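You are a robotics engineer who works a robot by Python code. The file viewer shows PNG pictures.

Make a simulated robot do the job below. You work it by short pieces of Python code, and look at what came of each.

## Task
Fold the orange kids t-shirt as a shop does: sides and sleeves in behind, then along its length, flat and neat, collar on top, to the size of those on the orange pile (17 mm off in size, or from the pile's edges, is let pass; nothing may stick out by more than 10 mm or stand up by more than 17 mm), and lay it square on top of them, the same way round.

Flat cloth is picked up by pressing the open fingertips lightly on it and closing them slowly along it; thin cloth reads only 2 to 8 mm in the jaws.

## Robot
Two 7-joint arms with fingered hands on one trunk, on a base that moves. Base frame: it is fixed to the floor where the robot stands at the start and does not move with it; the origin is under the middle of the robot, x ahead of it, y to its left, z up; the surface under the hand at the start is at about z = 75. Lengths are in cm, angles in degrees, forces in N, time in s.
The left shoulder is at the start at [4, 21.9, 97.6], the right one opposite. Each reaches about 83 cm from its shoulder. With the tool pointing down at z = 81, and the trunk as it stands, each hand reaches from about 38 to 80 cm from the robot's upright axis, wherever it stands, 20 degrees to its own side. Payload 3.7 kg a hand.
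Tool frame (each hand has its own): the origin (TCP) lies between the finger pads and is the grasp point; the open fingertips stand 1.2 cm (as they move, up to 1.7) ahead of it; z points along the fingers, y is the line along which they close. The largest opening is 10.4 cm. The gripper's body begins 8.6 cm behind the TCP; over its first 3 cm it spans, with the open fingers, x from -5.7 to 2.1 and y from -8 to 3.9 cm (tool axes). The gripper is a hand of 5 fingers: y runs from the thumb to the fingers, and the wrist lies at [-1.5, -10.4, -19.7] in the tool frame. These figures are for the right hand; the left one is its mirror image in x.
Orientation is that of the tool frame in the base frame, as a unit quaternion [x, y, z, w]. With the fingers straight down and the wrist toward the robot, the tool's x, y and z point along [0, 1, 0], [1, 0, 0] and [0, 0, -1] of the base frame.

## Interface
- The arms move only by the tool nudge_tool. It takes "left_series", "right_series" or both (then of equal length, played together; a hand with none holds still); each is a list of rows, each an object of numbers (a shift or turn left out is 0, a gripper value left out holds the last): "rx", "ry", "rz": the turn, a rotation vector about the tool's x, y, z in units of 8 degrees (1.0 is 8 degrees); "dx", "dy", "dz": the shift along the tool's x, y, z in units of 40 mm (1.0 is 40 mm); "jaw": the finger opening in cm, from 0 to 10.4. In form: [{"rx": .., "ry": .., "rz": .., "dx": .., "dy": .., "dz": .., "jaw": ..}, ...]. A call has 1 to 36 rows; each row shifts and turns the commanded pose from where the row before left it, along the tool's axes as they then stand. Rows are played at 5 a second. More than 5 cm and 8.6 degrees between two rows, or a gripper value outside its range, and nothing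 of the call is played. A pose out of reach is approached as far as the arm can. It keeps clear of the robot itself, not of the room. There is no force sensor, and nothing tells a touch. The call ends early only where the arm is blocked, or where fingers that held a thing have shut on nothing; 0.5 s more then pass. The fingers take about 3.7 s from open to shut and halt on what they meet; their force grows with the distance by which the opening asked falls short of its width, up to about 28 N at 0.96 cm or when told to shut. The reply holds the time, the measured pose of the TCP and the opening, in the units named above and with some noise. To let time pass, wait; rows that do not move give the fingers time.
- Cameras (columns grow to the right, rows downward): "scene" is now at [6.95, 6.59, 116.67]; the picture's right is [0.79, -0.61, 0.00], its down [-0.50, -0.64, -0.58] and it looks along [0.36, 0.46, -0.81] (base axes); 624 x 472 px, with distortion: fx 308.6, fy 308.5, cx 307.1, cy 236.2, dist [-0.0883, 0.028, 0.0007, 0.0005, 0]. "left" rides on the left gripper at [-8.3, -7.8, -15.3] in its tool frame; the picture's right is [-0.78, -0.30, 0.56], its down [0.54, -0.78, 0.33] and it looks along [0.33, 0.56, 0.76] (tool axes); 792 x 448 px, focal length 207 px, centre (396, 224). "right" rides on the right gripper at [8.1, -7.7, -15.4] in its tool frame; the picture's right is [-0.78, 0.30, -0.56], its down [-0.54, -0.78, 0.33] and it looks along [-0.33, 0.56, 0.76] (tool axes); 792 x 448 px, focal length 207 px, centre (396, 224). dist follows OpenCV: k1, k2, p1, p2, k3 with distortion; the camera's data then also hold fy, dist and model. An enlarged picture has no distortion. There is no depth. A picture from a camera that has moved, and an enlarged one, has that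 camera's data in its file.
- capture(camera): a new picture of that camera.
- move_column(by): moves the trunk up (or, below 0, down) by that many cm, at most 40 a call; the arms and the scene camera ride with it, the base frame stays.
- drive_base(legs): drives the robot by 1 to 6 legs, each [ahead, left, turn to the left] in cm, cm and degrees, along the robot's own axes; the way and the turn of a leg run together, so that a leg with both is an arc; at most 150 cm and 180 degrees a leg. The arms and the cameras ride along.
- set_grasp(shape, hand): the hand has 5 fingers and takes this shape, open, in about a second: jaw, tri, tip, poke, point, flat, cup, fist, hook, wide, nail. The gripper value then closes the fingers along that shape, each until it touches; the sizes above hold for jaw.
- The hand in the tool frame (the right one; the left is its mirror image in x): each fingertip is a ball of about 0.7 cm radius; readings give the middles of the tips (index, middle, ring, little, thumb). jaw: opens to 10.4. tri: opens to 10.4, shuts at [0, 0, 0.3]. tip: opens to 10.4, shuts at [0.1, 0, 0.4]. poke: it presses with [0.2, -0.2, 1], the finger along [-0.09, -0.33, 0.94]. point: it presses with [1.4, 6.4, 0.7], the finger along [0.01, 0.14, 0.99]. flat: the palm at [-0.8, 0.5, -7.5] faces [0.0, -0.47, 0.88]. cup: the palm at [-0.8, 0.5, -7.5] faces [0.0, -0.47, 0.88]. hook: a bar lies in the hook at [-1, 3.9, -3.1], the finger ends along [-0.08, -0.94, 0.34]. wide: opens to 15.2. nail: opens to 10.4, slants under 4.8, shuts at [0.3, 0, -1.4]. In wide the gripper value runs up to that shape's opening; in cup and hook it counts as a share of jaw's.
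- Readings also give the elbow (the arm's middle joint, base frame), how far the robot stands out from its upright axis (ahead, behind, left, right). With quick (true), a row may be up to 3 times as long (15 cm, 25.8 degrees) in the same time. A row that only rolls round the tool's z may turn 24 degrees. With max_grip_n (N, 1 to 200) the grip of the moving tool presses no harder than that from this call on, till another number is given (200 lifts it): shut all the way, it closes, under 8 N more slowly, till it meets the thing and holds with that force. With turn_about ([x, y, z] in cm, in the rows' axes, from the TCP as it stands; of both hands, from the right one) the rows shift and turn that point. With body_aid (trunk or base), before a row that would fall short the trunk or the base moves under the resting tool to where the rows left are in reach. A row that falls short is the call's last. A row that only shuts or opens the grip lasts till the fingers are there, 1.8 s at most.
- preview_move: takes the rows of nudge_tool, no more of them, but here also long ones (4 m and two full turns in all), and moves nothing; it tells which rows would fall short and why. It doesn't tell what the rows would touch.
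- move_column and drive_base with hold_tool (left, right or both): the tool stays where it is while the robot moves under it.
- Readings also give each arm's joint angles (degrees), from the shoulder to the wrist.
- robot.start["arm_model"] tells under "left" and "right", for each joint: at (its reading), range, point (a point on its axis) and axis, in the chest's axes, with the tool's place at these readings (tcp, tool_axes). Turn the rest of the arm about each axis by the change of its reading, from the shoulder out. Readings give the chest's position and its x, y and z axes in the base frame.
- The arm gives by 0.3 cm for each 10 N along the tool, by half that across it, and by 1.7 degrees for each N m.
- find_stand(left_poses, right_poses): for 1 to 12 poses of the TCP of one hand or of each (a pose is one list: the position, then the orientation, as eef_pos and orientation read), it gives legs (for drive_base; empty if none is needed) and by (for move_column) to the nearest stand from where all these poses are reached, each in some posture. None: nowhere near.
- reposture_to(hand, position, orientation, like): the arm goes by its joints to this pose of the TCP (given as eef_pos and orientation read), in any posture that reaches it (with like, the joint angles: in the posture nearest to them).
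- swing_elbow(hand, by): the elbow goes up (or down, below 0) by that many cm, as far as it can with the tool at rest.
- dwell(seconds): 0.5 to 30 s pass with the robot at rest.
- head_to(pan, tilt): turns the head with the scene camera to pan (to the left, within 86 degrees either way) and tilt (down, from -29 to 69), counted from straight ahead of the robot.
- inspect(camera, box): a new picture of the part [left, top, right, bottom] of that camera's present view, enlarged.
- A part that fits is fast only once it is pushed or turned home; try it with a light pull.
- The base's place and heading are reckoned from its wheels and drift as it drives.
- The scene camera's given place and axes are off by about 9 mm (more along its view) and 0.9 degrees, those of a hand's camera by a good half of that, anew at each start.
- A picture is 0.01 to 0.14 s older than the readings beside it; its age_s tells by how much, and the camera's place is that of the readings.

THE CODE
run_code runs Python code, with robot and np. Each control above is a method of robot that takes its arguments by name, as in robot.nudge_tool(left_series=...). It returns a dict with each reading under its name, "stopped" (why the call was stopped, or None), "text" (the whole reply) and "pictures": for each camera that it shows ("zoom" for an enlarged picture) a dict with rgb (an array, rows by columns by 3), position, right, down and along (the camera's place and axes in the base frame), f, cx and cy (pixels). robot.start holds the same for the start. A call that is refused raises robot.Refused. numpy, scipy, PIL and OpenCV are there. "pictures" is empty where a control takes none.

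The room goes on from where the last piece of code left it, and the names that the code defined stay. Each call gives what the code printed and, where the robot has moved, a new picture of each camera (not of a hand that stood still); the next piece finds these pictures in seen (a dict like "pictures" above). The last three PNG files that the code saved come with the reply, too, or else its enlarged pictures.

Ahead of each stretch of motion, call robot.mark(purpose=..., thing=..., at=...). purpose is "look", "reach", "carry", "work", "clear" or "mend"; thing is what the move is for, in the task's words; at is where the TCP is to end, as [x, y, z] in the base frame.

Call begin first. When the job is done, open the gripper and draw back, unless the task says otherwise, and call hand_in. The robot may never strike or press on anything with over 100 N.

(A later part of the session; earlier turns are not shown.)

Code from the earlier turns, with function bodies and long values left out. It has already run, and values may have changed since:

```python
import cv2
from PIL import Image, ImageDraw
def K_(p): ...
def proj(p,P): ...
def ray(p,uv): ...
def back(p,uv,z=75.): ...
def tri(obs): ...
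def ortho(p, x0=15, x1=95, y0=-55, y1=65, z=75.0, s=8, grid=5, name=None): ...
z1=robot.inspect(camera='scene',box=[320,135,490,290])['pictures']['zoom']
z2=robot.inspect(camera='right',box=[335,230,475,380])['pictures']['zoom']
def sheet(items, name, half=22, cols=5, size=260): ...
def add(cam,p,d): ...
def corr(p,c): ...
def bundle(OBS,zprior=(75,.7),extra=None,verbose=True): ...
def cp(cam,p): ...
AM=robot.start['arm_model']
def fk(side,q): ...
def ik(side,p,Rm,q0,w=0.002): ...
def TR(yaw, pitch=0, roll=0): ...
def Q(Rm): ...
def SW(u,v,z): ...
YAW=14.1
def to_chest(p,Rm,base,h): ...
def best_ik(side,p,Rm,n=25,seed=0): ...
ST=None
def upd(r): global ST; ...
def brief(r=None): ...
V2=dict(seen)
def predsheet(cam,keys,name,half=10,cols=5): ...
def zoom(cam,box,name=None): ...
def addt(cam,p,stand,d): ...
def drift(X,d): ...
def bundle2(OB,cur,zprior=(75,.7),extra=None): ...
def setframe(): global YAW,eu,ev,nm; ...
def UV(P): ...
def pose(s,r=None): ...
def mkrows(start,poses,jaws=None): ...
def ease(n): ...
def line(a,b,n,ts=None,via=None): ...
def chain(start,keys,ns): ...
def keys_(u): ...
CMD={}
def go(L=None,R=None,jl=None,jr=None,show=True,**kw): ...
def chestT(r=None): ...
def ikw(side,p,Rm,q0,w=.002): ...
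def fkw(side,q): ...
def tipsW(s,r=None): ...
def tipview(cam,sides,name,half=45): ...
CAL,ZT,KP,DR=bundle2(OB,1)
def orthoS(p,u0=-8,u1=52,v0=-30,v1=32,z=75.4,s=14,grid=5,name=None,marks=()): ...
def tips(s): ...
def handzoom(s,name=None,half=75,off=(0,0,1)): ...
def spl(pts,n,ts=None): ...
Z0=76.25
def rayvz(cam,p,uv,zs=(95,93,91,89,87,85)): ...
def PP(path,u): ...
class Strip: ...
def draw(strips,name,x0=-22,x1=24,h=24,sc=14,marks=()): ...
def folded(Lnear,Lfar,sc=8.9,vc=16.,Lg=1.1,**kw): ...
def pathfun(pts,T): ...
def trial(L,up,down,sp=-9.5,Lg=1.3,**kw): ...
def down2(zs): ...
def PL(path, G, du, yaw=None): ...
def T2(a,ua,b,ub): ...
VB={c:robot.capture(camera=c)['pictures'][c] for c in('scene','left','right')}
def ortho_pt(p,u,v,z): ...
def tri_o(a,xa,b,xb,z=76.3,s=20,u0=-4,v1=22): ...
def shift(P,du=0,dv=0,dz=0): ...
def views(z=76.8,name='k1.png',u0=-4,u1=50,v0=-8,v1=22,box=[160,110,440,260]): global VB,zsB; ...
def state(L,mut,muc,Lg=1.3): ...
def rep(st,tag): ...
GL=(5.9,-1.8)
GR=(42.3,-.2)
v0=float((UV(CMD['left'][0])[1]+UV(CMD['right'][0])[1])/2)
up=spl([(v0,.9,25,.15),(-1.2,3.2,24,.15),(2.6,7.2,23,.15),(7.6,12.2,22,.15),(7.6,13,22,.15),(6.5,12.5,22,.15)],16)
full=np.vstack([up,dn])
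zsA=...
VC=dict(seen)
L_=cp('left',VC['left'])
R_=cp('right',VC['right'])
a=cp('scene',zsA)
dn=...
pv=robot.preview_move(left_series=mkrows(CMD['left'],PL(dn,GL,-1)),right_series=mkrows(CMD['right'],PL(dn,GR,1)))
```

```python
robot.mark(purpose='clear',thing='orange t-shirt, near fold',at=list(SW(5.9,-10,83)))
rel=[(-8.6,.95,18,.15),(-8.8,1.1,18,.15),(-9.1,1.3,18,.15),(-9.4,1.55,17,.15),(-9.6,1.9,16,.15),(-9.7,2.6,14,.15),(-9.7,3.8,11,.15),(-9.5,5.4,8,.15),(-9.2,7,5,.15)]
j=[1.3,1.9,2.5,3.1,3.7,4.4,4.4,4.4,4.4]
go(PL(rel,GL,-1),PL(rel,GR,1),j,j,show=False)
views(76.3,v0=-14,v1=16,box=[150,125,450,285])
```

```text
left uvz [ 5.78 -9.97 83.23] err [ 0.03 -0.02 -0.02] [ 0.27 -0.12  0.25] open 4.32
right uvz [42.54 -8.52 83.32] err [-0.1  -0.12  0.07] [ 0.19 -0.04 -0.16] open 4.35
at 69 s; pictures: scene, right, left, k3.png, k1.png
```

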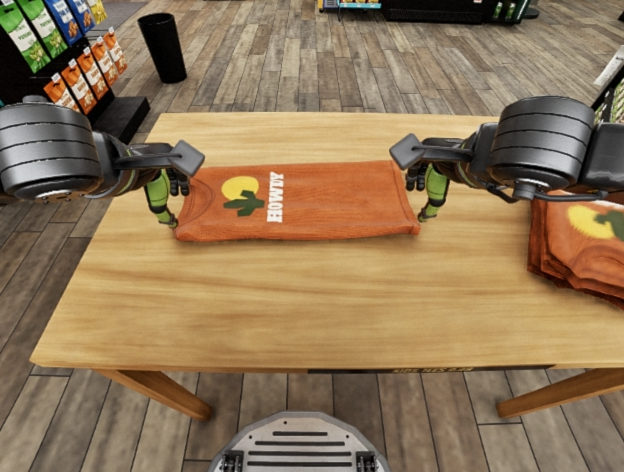

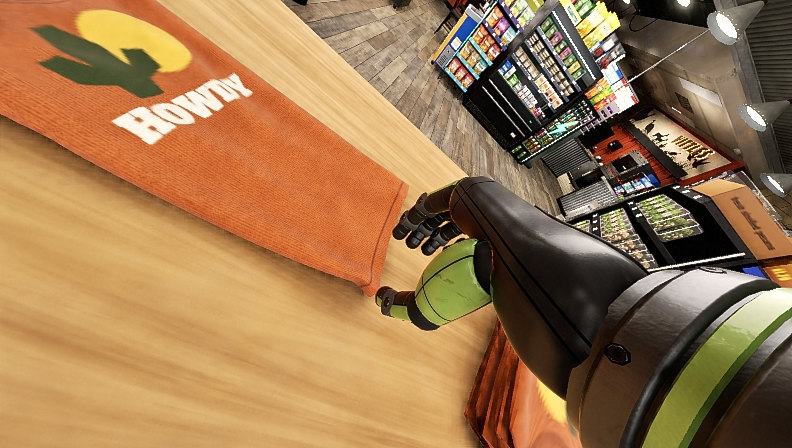

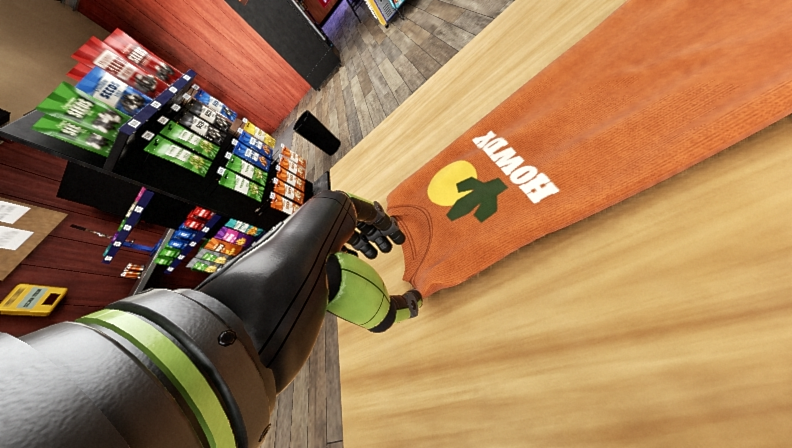

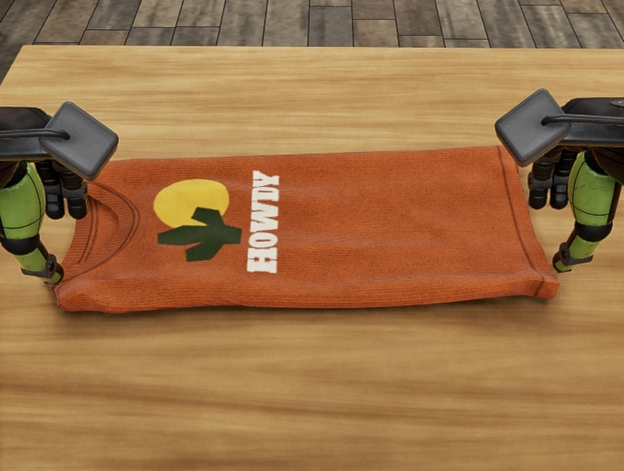

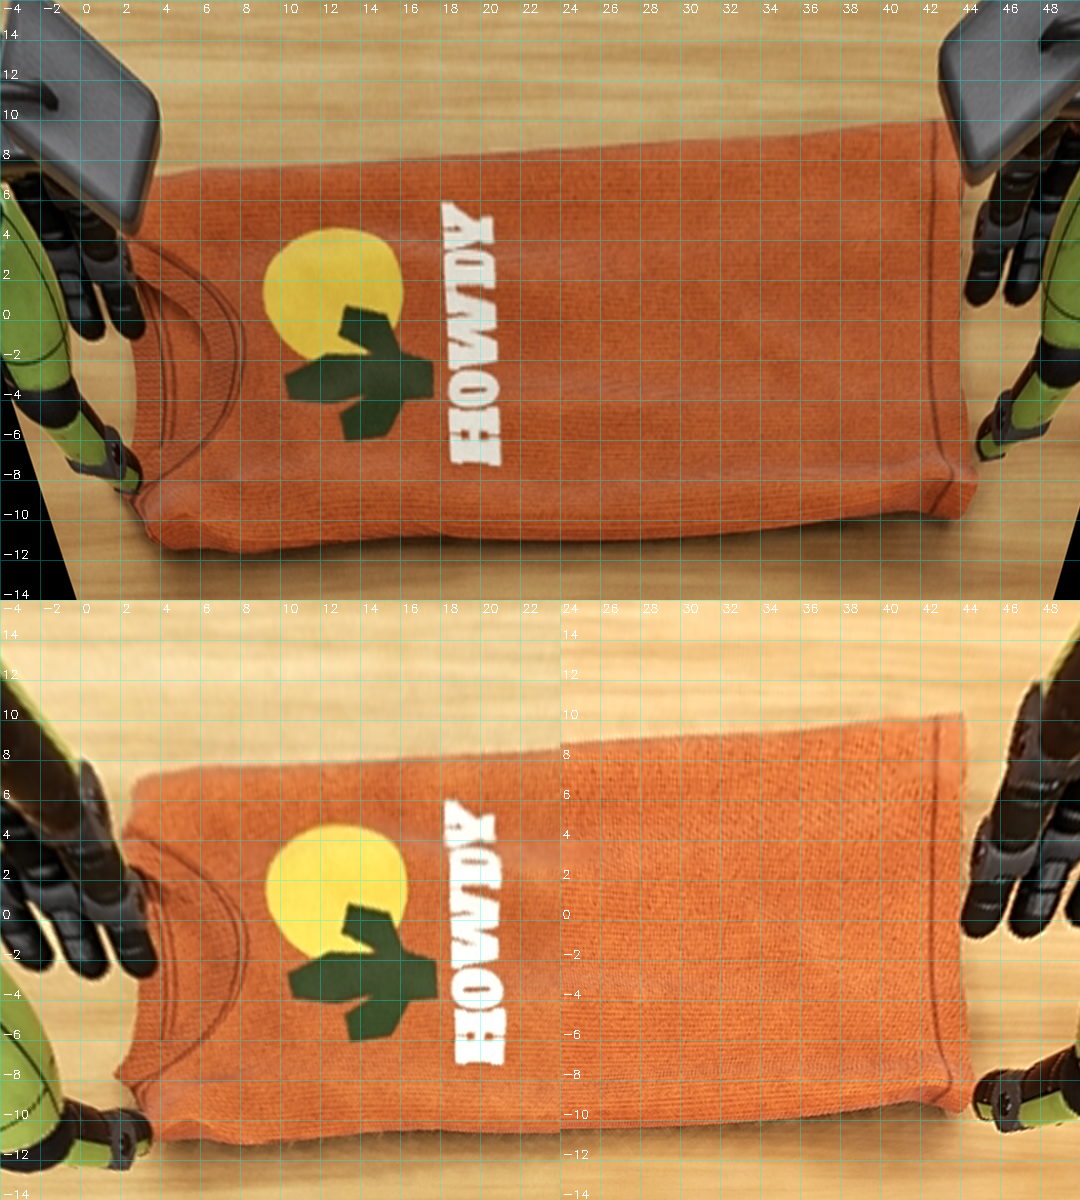

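```python
a=cp('scene',VB['scene'])
print('legs',UV(back(a,[(205,415),(505,410)],0)),'base front',UV(back(a,[(300,411),(210,465),(390,465)],25)),'robot',UV(np.r_[ST['robot x, y, heading'][:2],0]))
def undrift(X,d):
    c,s=np.cos(np.radians(-d[2])),np.sin(np.radians(-d[2]));x,y=X[0]-d[0],X[1]-d[1];return np.array([c*x-s*y,s*x+c*y,X[2]])
a=cp('scene',z1);b=cp('right',z2);PP0={}
for n,u1,u2 in [('FLt',(163,70),(384,41)),('NRt',(499,346),(457,402)),('NLb',(118,354),(227,253)),('NLt',(138,296),(267,262)),('neckRb',(385,423),(364,392))]:
    X,e=tri([(a,np.array(u1)),(b,np.array(u2))]);PP0[n]=undrift(X,DR[0]);print(n,X,UV(PP0[n]))
ortho(a,32,64,-32,-2,z=80.5,s=22,grid=2,name='p1.png')
def hand3(side,P,yaw,pitch=0,roll=10,toe=10):
    sg=1 if side=='right' else -1
    return (P,TR(yaw+sg*toe,pitch,sg*roll))
def margins(side,q):
    lo,hi=np.array(AM[side]['range']).T;return np.minimum(q-lo,hi-q).min()
def evalstand(ub,vb,hd,h):
    b=SW(ub,vb,0);base=[b[0],b[1],YAW+hd];out=[]
    for side,v in(('left',6.3),('right',-8.3)):
        q=np.array(ST[side+'_joint angles']);ms=[]
        p0,R0_,_=fk(side,q)
        for z in(77,92):
            p,Rm=to_chest(*hand3(side,SW(24,v,z),YAW-87),base,h)
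            for pp,RR in line((p0,R0_),(p,Rm),4): q,e=ik(side,pp,RR,q,w=.01)
            p0,R0_=p,Rm;ms.append((round(margins(side,q)),round(e,1),q.round(0)))
        out.append(ms)
    return out
for st_ in[(23.5,-54,0,0),(10,-54,-22,0),(10,-54,-22,12),(0,-54,-35,0),(0,-54,-35,12),(-8,-54,-45,10)]:
    print(st_);
    for o in evalstand(*st_): print('   ',o)
```

```text
legs [[ -8.47 -27.44   0.  ]
 [ 94.45 -26.5   -0.  ]] base front [[ 23.91 -29.11  25.  ]
 [  2.01 -41.57  25.  ]
 [ 46.17 -41.37  25.  ]] robot [ 23.63 -54.09   0.  ]
FLt [ 59.39 -10.68  80.84] [68.97  0.34 80.84]
NRt [ 37.92 -24.7   81.05] [ 77.46 -23.86  81.05]
NLb [41.37 -7.1  75.37] [ 61.2  -16.31  75.37]
NLt [40.97 -7.57 81.05] [ 61.56 -16.81  81.05]
neckRb [ 36.69 -20.59  75.92] [ 73.17 -24.07  75.92]
(23.5, -54, 0, 0)
    [(7, np.float64(2.1), array([ 87.,  -7., -66.,   9., 103., -91., -77.])), (6, np.float64(3.2), array([ 101.,   -8.,  -63.,    8.,  105., -101.,  -70.]))]
    [(0, np.float64(0.0), array([  96.,    0.,  -99.,   89., -103.,  115.,  -14.])), (0, np.float64(0.0), array([ 120.,   -0., -100.,   83.,  -83.,  115.,  -24.]))]
(10, -54, -22, 0)
    [(33, np.float64(0.1), array([ 82.,  16., -67.,  37., 104., -82., -54.])), (19, np.float64(0.0), array([ 99.,   9., -65.,  21., 106., -96., -53.]))]
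    [(0, np.float64(0.0), array([  87.,   -1.,  -90.,   89., -123.,  115.,  -38.])), (0, np.float64(0.0), array([ 111.,   -2.,  -89.,   83., -102.,  115.,  -44.]))]
(10, -54, -22, 12)
    [(21, np.float64(0.1), array([ 73.,  10., -67.,  23., 104., -75., -67.])), (31, np.float64(0.0), array([ 85.,  15., -67.,  36., 105., -84., -52.]))]
    [(7, np.float64(0.0), array([  72.,   -2.,  -95.,   83., -137.,  108.,  -38.])), (0, np.float64(0.0), array([  92.,   -1.,  -89.,   89., -118.,  115.,  -39.]))]
(0, -54, -35, 0)
    [(38, np.float64(0.0), array([ 81.,  22., -66.,  40., 103., -77., -46.])), (24, np.float64(0.0), array([ 98.,  16., -66.,  26., 104., -91., -44.]))]
    [(11, np.float64(0.0), array([  89.,   -2.,  -91.,   83., -127.,  104.,  -54.])), (3, np.float64(0.0), array([ 103.,   -3.,  -80.,   77., -117.,  112.,  -63.]))]
(0, -54, -35, 12)
    [(26, np.float64(0.1), array([ 72.,  17., -67.,  28., 103., -69., -59.])), (35, np.float64(0.0), array([ 84.,  22., -67.,  39., 103., -80., -45.]))]
    [(19, np.float64(0.0), array([  74.,   -3.,  -96.,   77., -140.,   96.,  -52.])), (6, np.float64(0.0), array([  88.,   -2.,  -85.,   83., -129.,  109.,  -58.]))]
(-8, -54, -45, 10)
    [(23, np.float64(0.1), array([ 74.,  20., -65.,  25., 103., -68., -55.])), (31, np.float64(0.0), array([ 87.,  24., -66.,  33., 102., -79., -42.]))]
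    [(16, np.float64(0.0), array([  78.,   -7.,  -96.,   68., -138.,   87.,  -65.])), (17, np.float64(0.0), array([  92.,   -6.,  -85.,   72., -128.,   98.,  -71.]))]
at 69 s; pictures: p1.png
```

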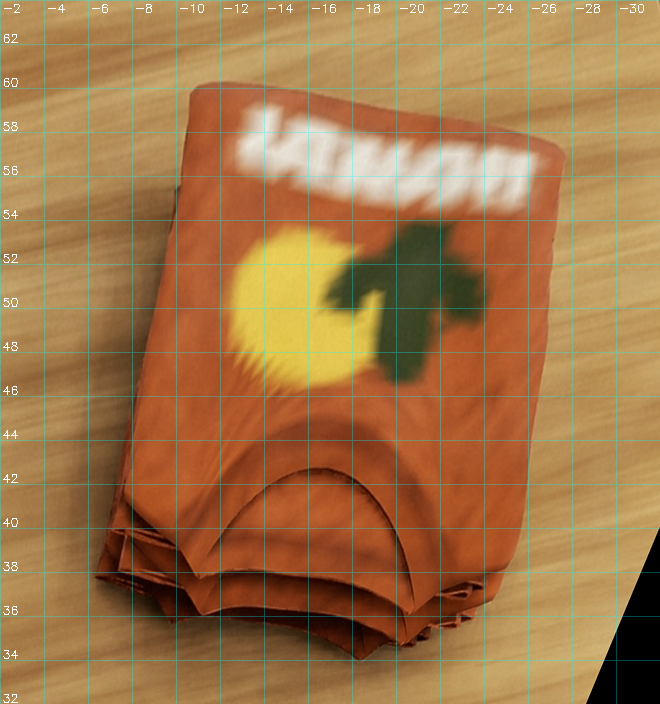

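```python
def segd(a,b,c,d):
    t=np.linspace(0,1,15)[:,None];A=a+(b-a)*t;B=c+(d-c)*t;return np.linalg.norm(A[:,None]-B[None],axis=2).min()
CAMO={'left':np.array([-8.3,-7.8,-15.3]),'right':np.array([8.1,-7.7,-15.4])}
def ev2(ub,vb,hd,h,rl=(8,8),rr=(10,14),vs=(6.3,-8.3)):
    b=SW(ub,vb,0);base=[b[0],b[1],YAW+hd];G={}
    for side,v,(ro,to) in(('left',vs[0],rl),('right',vs[1],rr)):
        q=np.array(ST[side+'_joint angles']);p0,R0_,_=fk(side,q)
        p,Rm=to_chest(*hand3(side,SW(24,v,76.8),YAW-87,0,ro,to),base,h)
        for pp,RR in line((p0,R0_),(p,Rm),5): q,e=ik(side,pp,RR,q,w=.01)
        pts=fk(side,q)[2];G[side]=(q,e,[pts[1],pts[3],pts[5],pts[6],p+Rm@[0,-3,-9],p],p+Rm@CAMO[side])
    l,r_=G['left'][2],G['right'][2]
    dm=min(segd(l[i],l[i+1],r_[j],r_[j+1]) for i in range(5) for j in range(5))
    dc=np.linalg.norm(G['left'][3]-G['right'][3])
    dcl=min(segd(G['right'][3],G['right'][3],l[i],l[i+1]) for i in range(5));dcr=min(segd(G['left'][3],G['left'][3],r_[i],r_[i+1]) for i in range(5))
    print((ub,vb,hd,h),'leg %.1f arms %.1f cams %.1f %.1f %.1f'%(np.hypot(ub+8.5,vb+27.4),dm,dc,dcl,dcr),G['left'][0].round(0),round(G['left'][1],1),G['right'][0].round(0),round(G['right'][1],1))
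for st_ in[(10,-54,-30,10),(10,-54,-40,10),(6,-55.5,-35,10),(6,-55.5,-42,10),(2,-57,-40,8),(14,-54,-40,10)]: ev2(*st_)
Lp=hand3('left',SW(24,6.3,76.8),YAW-87,0,8,8);Rp=hand3('right',SW(24,-8.3,76.8),YAW-87,0,10,14)
print(robot.find_stand(left_poses=[list(Lp[0])+Q(Lp[1])],right_poses=[list(Rp[0])+Q(Rp[1])])['text'])
def camzoom(s):
    p,Rm=pose(s);c=proj(cp('scene',VB['scene']),p+Rm@CAMO[s]);z=zoom('scene',[c[0]-45,c[1]-35,c[0]+45,c[1]+35]);zc=cp('scene',z);im=z['rgb'].copy()
    for rad in(1,2,3):
        X=p+Rm@CAMO[s];uv=proj(zc,X);cv2.circle(im,(int(uv[0]),int(uv[1])),int(rad*zc['f']/((X-zc['position'])@zc['along'])),(0,255,255),1)
    return im
Image.fromarray(np.hstack([camzoom('left'),camzoom('right')])).save('k1.png')
```

```text
(10, -54, -30, 10) leg 32.4 arms 14.6 cams 6.4 13.3 14.7 [ 70.  32. -71.  53. 106. -67. -52.] 0.0 [  75.  -10.  -96.   79. -137.  103.  -46.] 0.0
(10, -54, -40, 10) leg 32.4 arms 14.6 cams 6.4 14.5 14.7 [ 67.  51. -73.  68. 110. -61. -47.] 0.0 [  75.  -21.  -98.   70. -138.   98.  -52.] 0.0
(6, -55.5, -35, 10) leg 31.6 arms 14.6 cams 6.4 13.3 14.7 [ 71.  32. -70.  48. 106. -67. -52.] 0.0 [  76.  -11.  -96.   73. -138.   97.  -53.] 0.0
(6, -55.5, -42, 10) leg 31.6 arms 14.6 cams 6.4 14.2 14.7 [ 68.  45. -72.  59. 109. -63. -48.] 0.0 [  76.  -20.  -97.   66. -138.   93.  -57.] 0.0
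(2, -57, -40, 8) leg 31.4 arms 14.6 cams 6.4 13.1 14.7 [ 73.  32. -69.  42. 106. -68. -52.] 0.0 [  79.  -14.  -95.   66. -136.   92.  -61.] 0.0
(14, -54, -40, 10) leg 34.8 arms 14.6 cams 6.4 14.4 15.0 [ 66.  57. -75.  72. 113. -61. -49.] 0.0 [  66.  -23.  -90.   71. -149.  104.  -55.] 1.5
legs: [[15.0, 0.0, 0.0]]
by: 0.0
at 69 s; pictures: scene, k1.png
```

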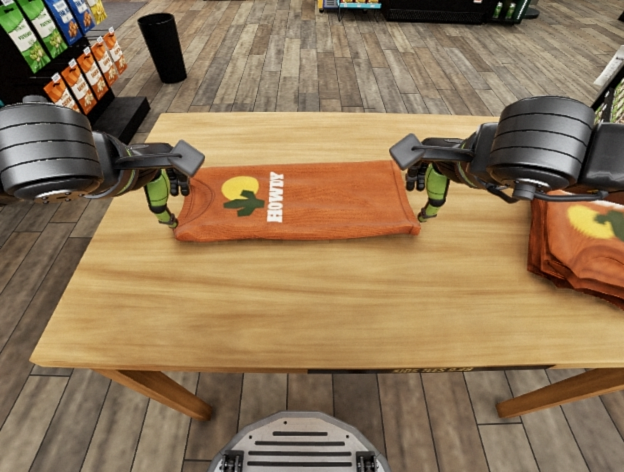

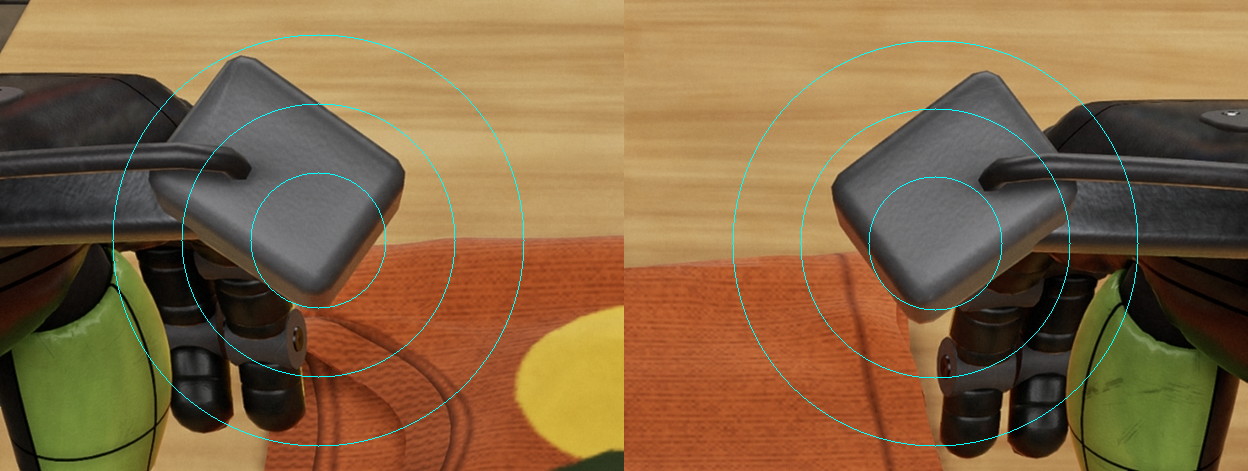

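```python
for ro,to in((9,11),(8,8),(6,8),(5,5),(3,3),(0,0)):
    Lp=hand3('left',SW(23.5-7.3,-3,86),YAW,0,ro,to);Rp=hand3('right',SW(23.5+7.3,-3,86),YAW,0,ro,to)
    dc=np.linalg.norm(Lp[0]+Lp[1]@CAMO['left']-Rp[0]-Rp[1]@CAMO['right'])
    pv=robot.preview_move(left_series=mkrows(CMD['left'],line(CMD['left'],Lp,12)),right_series=mkrows(CMD['right'],line(CMD['right'],Rp,12)))
    print(ro,to,round(dc,1),pv['text'].split('left fingertips')[0][:300])
```

```text
9 11 6.4 every row is in reach

8 8 4.9 every row is in reach

6 8 3.8 every row is in reach

5 5 2.3 every row is in reach

3 3 0.7 every row is in reach

0 0 1.8 every row is in reach
at 69 s; pictures: scene
```

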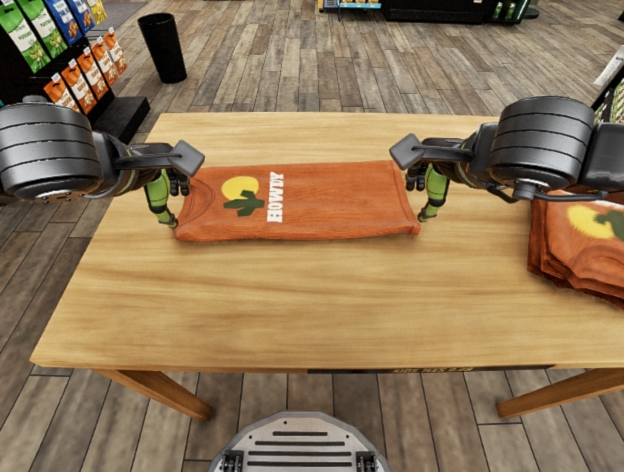

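```python
za=zoom('scene',[160,190,250,255]);zb=zoom('scene',[365,195,435,250])
Image.fromarray(np.hstack([za['rgb'],zb['rgb']])).save('k1.png')
zl=zoom('left',[375,160,580,310],'k2.png');zr=zoom('right',[250,150,430,310],'k3.png')
```

```text
at 69 s; pictures: k1.png, k2.png, k3.png
```

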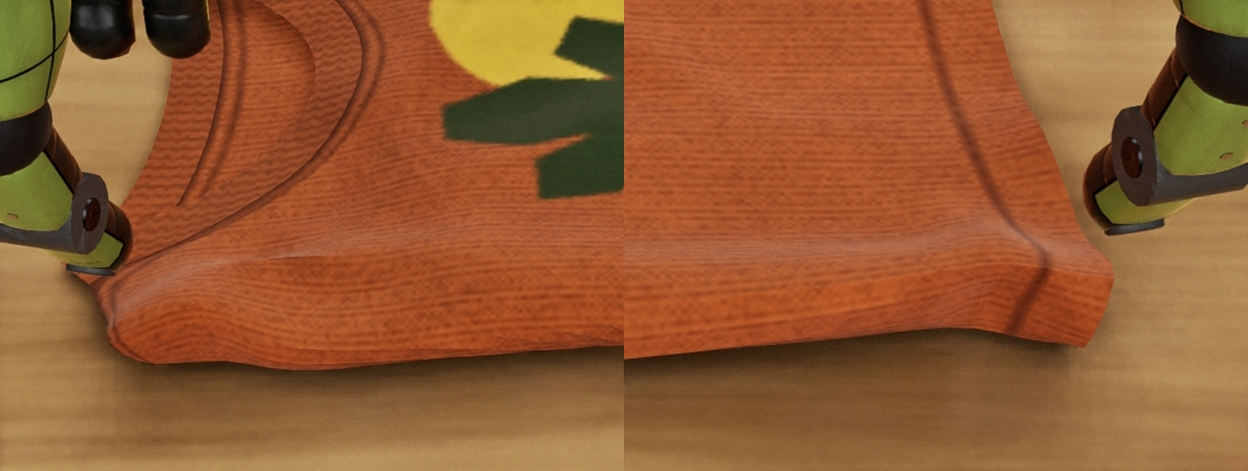

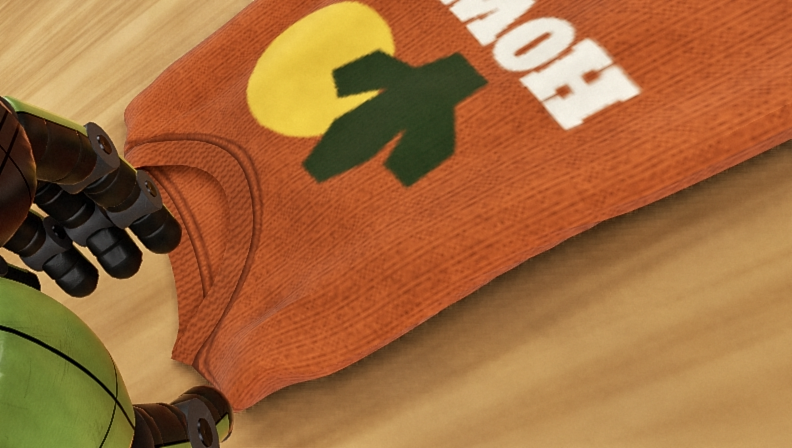

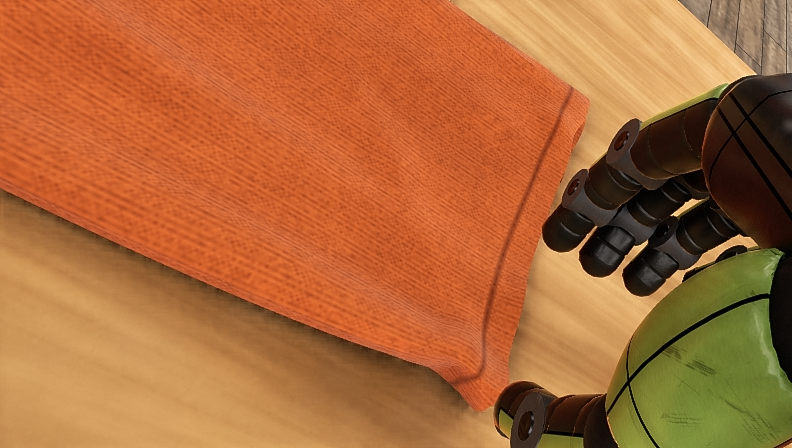

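```python
def legto(xy,hd):
    x,y,h0=ST['robot x, y, heading'];d=np.array(xy[:2])-[x,y];th=np.radians(hd-h0);m=np.radians(h0)+th/2;k=1 if abs(th)<1e-4 else (th/2)/np.sin(th/2)
    return [float(k*(d[0]*np.cos(m)+d[1]*np.sin(m))),float(k*(-d[0]*np.sin(m)+d[1]*np.cos(m))),float(hd-h0)]
ev2(6,-55.5,-37,0)
leg=legto(SW(6,-55.5,0),YAW-37);print(leg)
# check the arc keeps off the table's edge and leg
x,y,h=ST['robot x, y, heading'];P=np.array([x,y]);tr=[]
for i in range(20):
    hh=np.radians(h+leg[2]*(i+.5)/20);P=P+np.array([leg[0]*np.cos(hh)-leg[1]*np.sin(hh),leg[0]*np.sin(hh)+leg[1]*np.cos(hh)])/20;tr.append(UV(np.r_[P,0])[:2])
print(np.array(tr)[3::4])
robot.mark(purpose='reach',thing='orange t-shirt, both edges at mid-length',at=list(SW(24,-8.3,76.6)))
upd(robot.drive_base(legs=[leg]));CMD.clear();brief();print(UV(pose('left')[0]),UV(pose('right')[0]))
```

```text
(6, -55.5, -37, 0) leg 31.6 arms 14.6 cams 6.4 13.6 14.7 [ 79.  38. -69.  57. 106. -74. -42.] 0.0 [  89.  -13.  -92.   75. -127.  102.  -56.] 0.0
[-7.036583639062771, 16.56796626476453, -37.118703367668964]
[[ 20.24 -55.29]
 [ 16.72 -56.03]
 [ 13.13 -56.32]
 [  9.54 -56.14]
 [  6.   -55.5 ]]
t 71.4 stopped None base [-9.89, 36.75, -22.1] chest [-9.55, 36.57, 97.58]
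left [38.23, 36.52, 83.22] y [ 0.93 -0.35  0.09] z [ 0.09 -0.03 -1.  ] open 4.32 q [90.7, 55.6, -80.7, 132.1, 55.6, -87.7, 76.7] elbow [29.9, 71.29, 98.18]
   tips [[-0.58, 2.85, 0.46], [1.14, 2.89, 0.37], [2.83, 2.92, -0.07], [4.26, 3.08, -1.23], [-0.05, -2.96, 0.33]]
right [25.57, 2.02, 83.24] y [ 0.93 -0.36  0.09] z [ 0.08 -0.03 -1.  ] open 4.35 q [99.3, 57.7, -90.8, 129.3, -121.8, 78.7, -106.1] elbow [-6.91, -15.89, 100.61]
   tips [[0.65, 2.91, 0.42], [-1.07, 2.88, 0.4], [-2.73, 2.94, 0.01], [-4.28, 3.17, -1.19], [0.0, -3.07, 0.31]]
[17.31 -8.97 83.22] [ 48.08 -29.05  83.24]
at 71 s; pictures: scene, right, left
```

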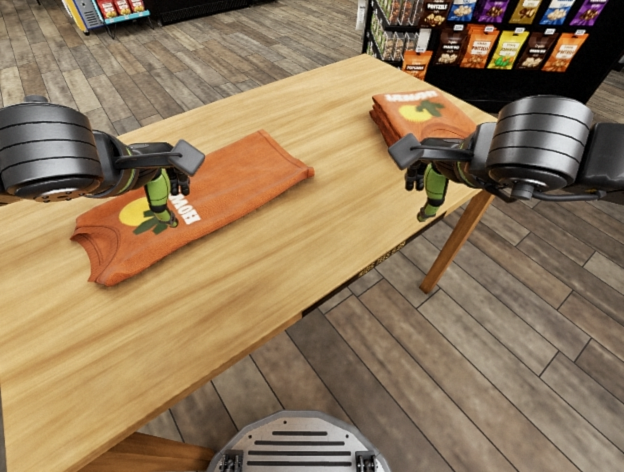

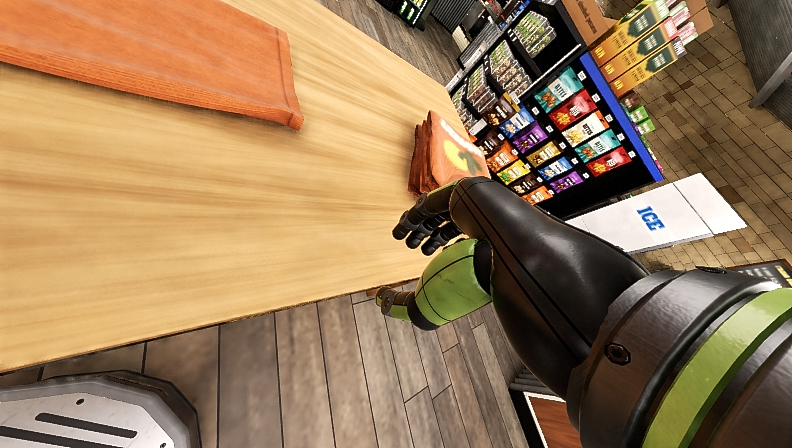

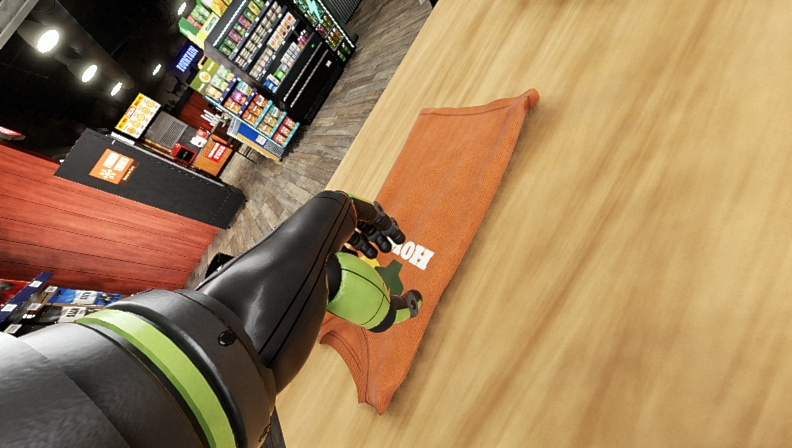

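```python
VD=dict(seen)
zsD=zoom('scene',[55,110,330,300])
A=orthoS(cp('scene',zsD),-4,50,-16,14,z=76.3,s=20,grid=2)
B=orthoS(cp('left',VD['left']),-4,50,-16,14,z=76.3,s=20,grid=2)
Image.fromarray(np.vstack([A,B])).save('k1.png')
orthoS(cp('scene',VD['scene']),-16,102,-36,36,z=75,s=9,grid=4,name='k2.png');
```

```text
at 71 s; pictures: k1.png, k2.png
```

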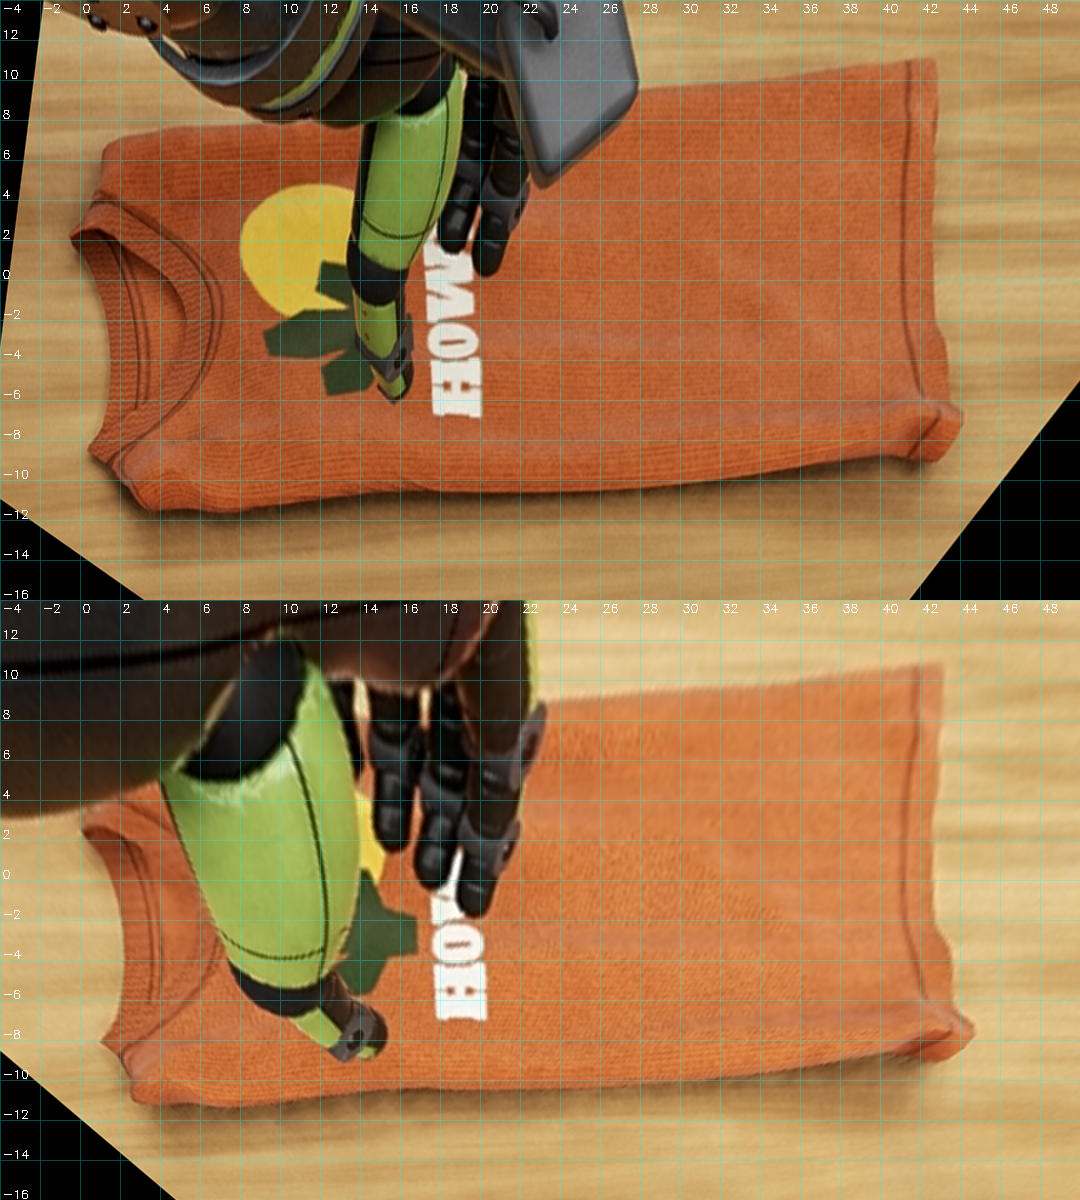

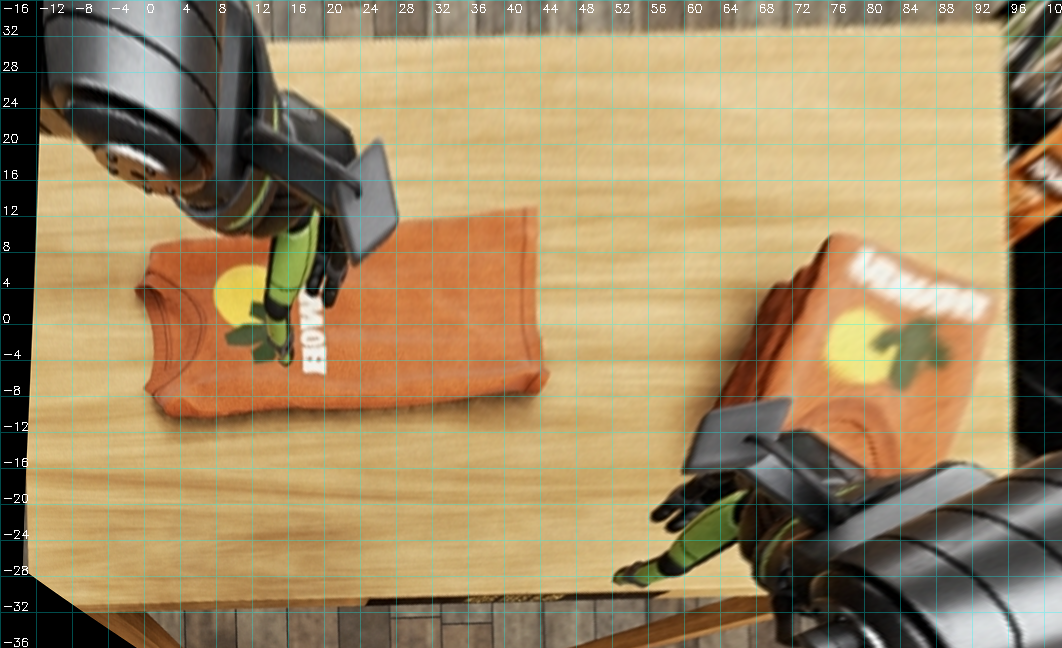

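```python
SA=4.5;SC=np.array([23.,-.7])
def SP(a,b,z): # strip frame: a along to the hem, b across to the far side
    c,s=np.cos(np.radians(SA)),np.sin(np.radians(SA));return SW(SC[0]+a*c-b*s,SC[1]+a*s+b*c,z)
HB=7.2
def G3(z,db=0): return hand3('left',SP(0,HB+db,z),YAW-90+SA,0,11,5),hand3('right',SP(0,-HB-db,z),YAW-90+SA,0,11,9)
gl,gr=G3(81);n=15
Lp=line(pose('left'),gl,n,via=SW(20,3,84));Rp=line(pose('right'),gr,n,via=SW(29,-15,85))
ql=np.array(ST['left_joint angles']);qr=np.array(ST['right_joint angles'])
for l,r_ in list(zip(Lp,Rp))[1::2]+[(Lp[-1],Rp[-1])]:
    ql,el=ikw('left',*l,ql,.01);qr,er=ikw('right',*r_,qr,.01);A=fkw('left',ql)[2];B=fkw('right',qr)[2]
    A=[A[1],A[3],A[5],A[6],l[0]];B=[B[1],B[3],B[5],B[6],r_[0]]
    print(round(min(segd(A[i],A[i+1],B[j],B[j+1]) for i in range(4) for j in range(4)),1),round(np.linalg.norm(l[0]+l[1]@CAMO['left']-r_[0]-r_[1]@CAMO['right']),1),ql.round(0),qr.round(0),round(el+er,2))
pv=robot.preview_move(left_series=mkrows(pose('left'),Lp+[G3(76.3)[0]]),right_series=mkrows(pose('right'),Rp+[G3(76.3)[1]]));print(pv['text'][:300])
if pv['text'].startswith('every'):
    j=[4.4]*5+[5.0,5.6]+[5.6]*8
    go(Lp,Rp,j,j)
```

```text
33.8 18.0 [ 90.  58. -80. 128.  58. -81.  68.] [  99.   49.  -91.  128. -123.   84.  -97.] 0.01
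29.4 14.6 [ 89.  60. -79. 120.  64. -72.  54.] [  99.   37.  -90.  124. -122.   91.  -85.] 0.02
24.7 11.2 [ 88.  59. -78. 109.  74. -65.  34.] [  99.   23.  -90.  116. -122.   98.  -74.] 0.02
20.7 8.6 [ 85.  56. -75.  96.  86. -63.  13.] [  98.   10.  -89.  105. -121.  102.  -65.] 0.02
17.7 7.0 [ 83.  51. -72.  83.  96. -66.  -7.] [  97.    0.  -89.   94. -121.  105.  -59.] 0.02
15.7 6.3 [ 83.  45. -70.  70. 103. -71. -23.] [  96.   -7.  -90.   84. -121.  105.  -55.] 0.02
14.7 6.2 [ 83.  40. -69.  60. 106. -76. -34.] [  94.  -12.  -90.   76. -122.  105.  -53.] 0.01
14.4 6.1 [ 83.  39. -69.  56. 107. -78. -37.] [  94.  -14.  -90.   74. -122.  105.  -52.] 0.0
every row is in reach
left fingertips at the last pose, as now bent (base frame): [[54.5, 32.1, 76.1], [56.1, 32.4, 75.8], [57.8, 32.7, 75.8], [59.5, 33.0, 76.7], [53.8, 37.9, 76.1]]
right fingertips at the last pose, as now bent (base frame): [[42.6, 28.4, 76.1], [41.1, 27.7, 75.7], [39.6, 26.8, 75
t 75.4 stopped None base [-9.89, 36.77, -22.1] chest [-9.36, 36.8, 97.56]
left [54.46, 35.06, 81.12] y [ 0.22 -0.98  0.  ] z [-0.18 -0.04 -0.98] open 5.4 q [84.4, 39.2, -71.6, 57.4, 108.7, -76.3, -36.2] elbow [33.19, 62.91, 95.7]
   tips [[-0.63, 3.48, 0.35], [1.1, 3.51, 0.43], [2.82, 3.52, -0.01], [4.41, 3.7, -1.18], [0.16, -3.61, 0.34]]
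right [40.69, 30.82, 80.99] y [ 0.45 -0.89  0.01] z [ 0.17  0.08 -0.98] open 5.4 q [97.1, -13.2, -93.0, 75.0, -117.6, 103.2, -50.6] elbow [17.2, 12.0, 101.29]
   tips [[0.64, 3.53, 0.34], [-1.13, 3.48, 0.42], [-2.7, 3.51, -0.01], [-4.29, 3.67, -1.2], [-0.17, -3.61, 0.24]]
left uvz [22.37  6.52 81.12] err [0.03 0.07 0.12] [-0.17 -0.17 -0.01] open 5.4
right uvz [23.41 -7.85 80.99] err [-0.01  0.15 -0.01] [-0.37  0.07  0.08] open 5.4
at 75 s; pictures: scene, right, left
```

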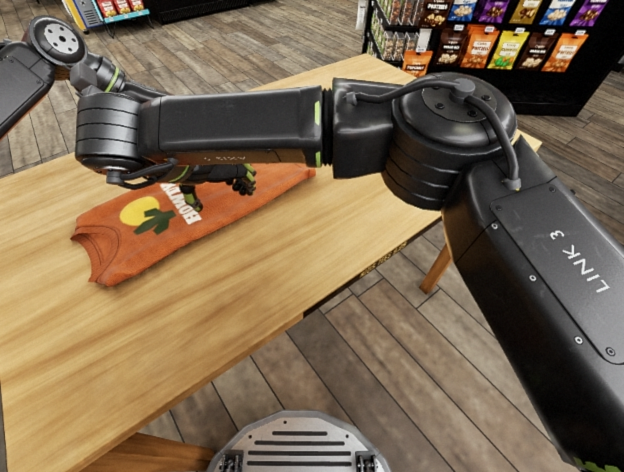

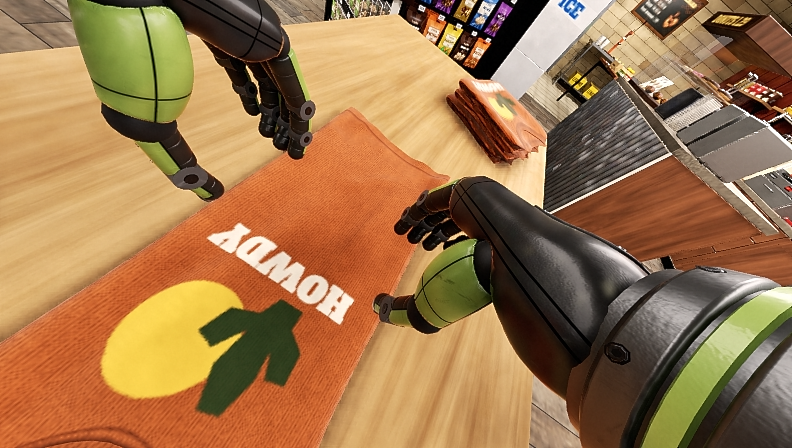

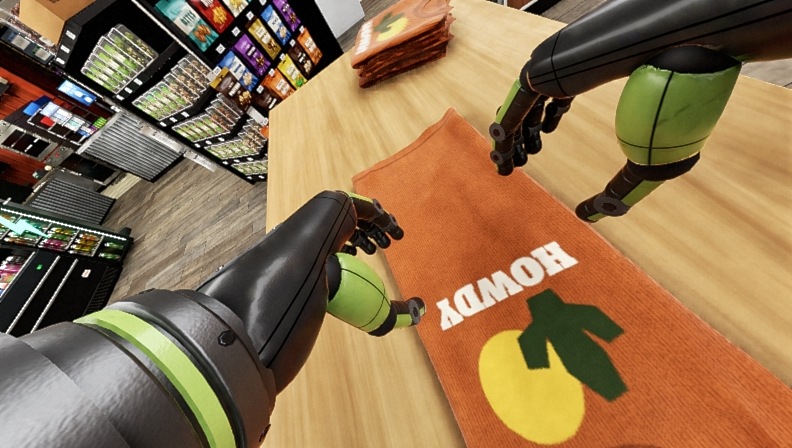

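```python
VE=dict(seen);mk=list(UV(tipsW('left')))+list(UV(tipsW('right')))
A=orthoS(cp('left',VE['left']),4,48,-14,14,z=76.2,s=22,grid=2,marks=mk);B=orthoS(cp('right',VE['right']),4,48,-14,14,z=76.2,s=22,grid=2,marks=mk)
Image.fromarray(np.vstack([A,B])).save('k1.png')
L_=cp('left',VE['left']);R_=cp('right',VE['right']);S_=cp('scene',VE['scene']);print(UV(L_['position']),UV(R_['position']))
print('H bottom',T2(L_,(579,262),R_,(340,324)),T2(L_,(555,241),R_,(354,299)),'Y',T2(L_,(443,331),R_,(207,238)),'cactus tip',T2(L_,(617,402),R_,(197,411)))
# print of the flat shirt, for comparison
orthoS(cp('scene',V2['scene']),4,48,-14,14,z=75.4,s=22,grid=2,name='k2.png');
```

```text
[15.25  1.27 98.47] [14.71 -4.55 96.59]
H bottom (array([17.5 , -7.05, 77.24]), np.float64(0.8)) (array([19.85, -6.87, 76.85]), np.float64(0.8)) Y (array([16.79,  5.92, 76.13]), np.float64(0.2)) cactus tip (array([ 9.5 , -2.98, 77.79]), np.float64(0.1))
at 75 s; pictures: k1.png, k2.png
```

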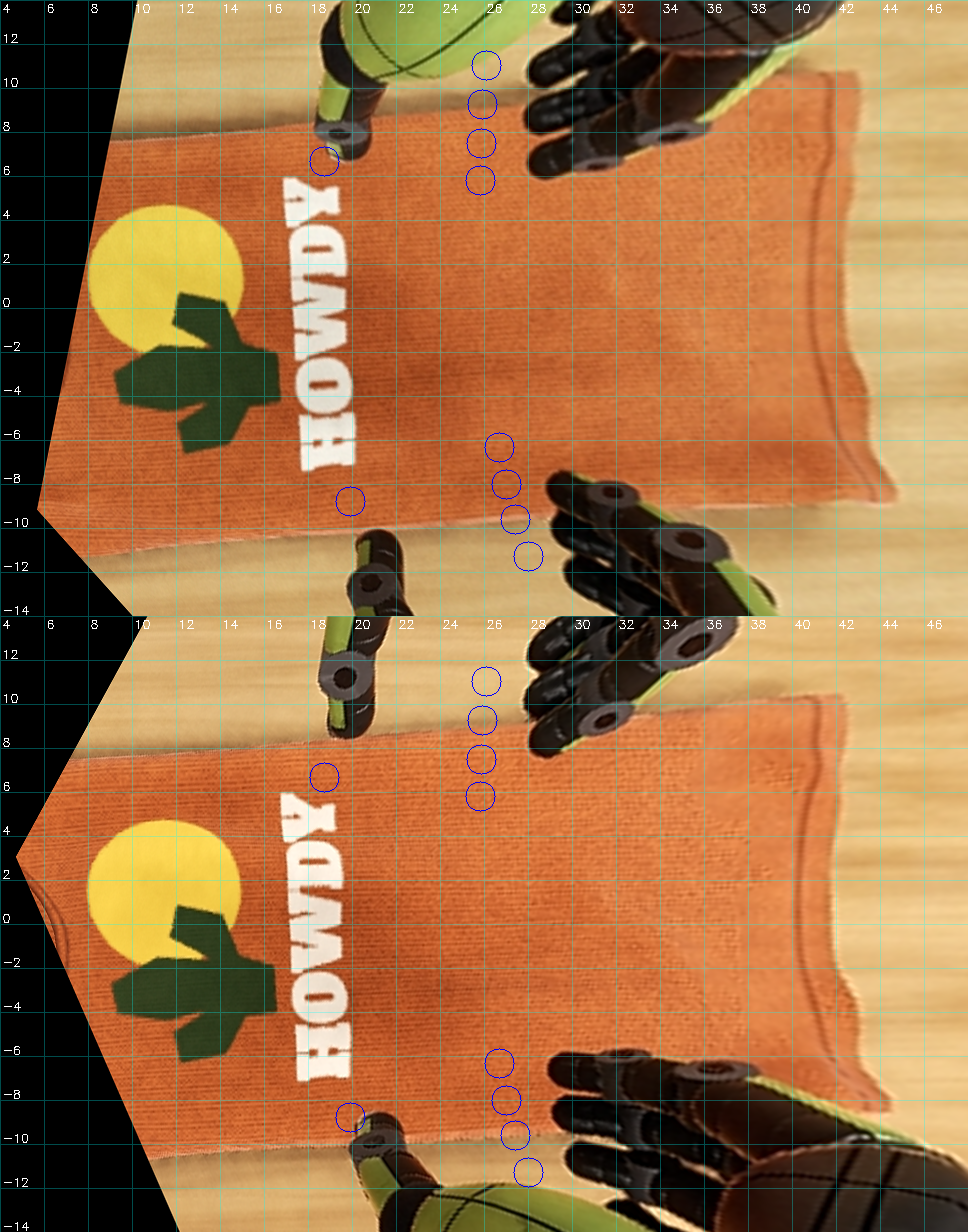

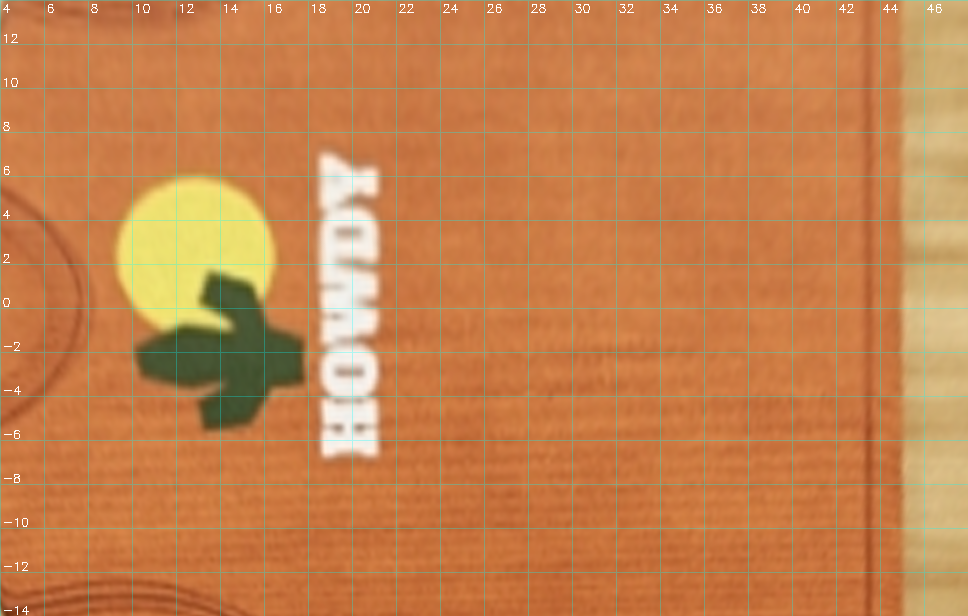

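```python
SC=np.array([22.6,-.5])
gl,gr=G3(77.0)
go(line(CMD['left'],gl,6),line(CMD['right'],gr,6),show=False)
E0={s:pose(s)[0][2]-CMD[s][0][2] for s in CMD};ZC={'left':77.,'right':77.};done={'left':False,'right':False}
for i in range(4):
    a={}
    for k,s in enumerate(('left','right')):
        if not done[s]: ZC[s]-=.3;a[s]=[G3(ZC[s])[k]]
    if not a: break
    go(a.get('left'),a.get('right'),show=False)
    for s in ZC:
        e=pose(s)[0][2]-ZC[s];print('  ',s,round(ZC[s],2),round(e-E0[s],2))
        if e-E0[s]>.13 or e>.3: done[s]=True
```

```text
left uvz [21.97  6.77 77.05] err [0.07 0.08 0.05] [-0.17 -0.17 -0.01] open 5.4
right uvz [23.13 -7.69 77.  ] err [-0.02  0.03  0.  ] [-0.36  0.07 -0.03] open 5.4
left uvz [21.99  6.74 76.83] err [0.05 0.05 0.13] [-0.17 -0.17 -0.01] open 5.4
right uvz [23.15 -7.72 76.78] err [-0.04  0.01  0.08] [-0.39  0.18 -0.03] open 5.4
   left 76.7 0.08
   right 76.7 0.08
left uvz [22.    6.74 76.54] err [0.05 0.04 0.14] [-0.15 -0.28 -0.01] open 5.4
right uvz [23.16 -7.73 76.58] err [-0.05 -0.01  0.18] [-0.47  0.04 -0.04] open 5.48
   left 76.4 0.09
   right 76.4 0.18
left uvz [22.03  6.77 76.46] err [0.09 0.02 0.36] [-0.47 -0.43  0.14] open 5.54
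right uvz [23.11 -7.71 76.6 ] err [-0.04  0.05  0.2 ] [-0.17 -0.24 -0.03] open 5.72
   left 76.1 0.31
   right 76.4 0.2
at 80 s; pictures: scene, right, left
```

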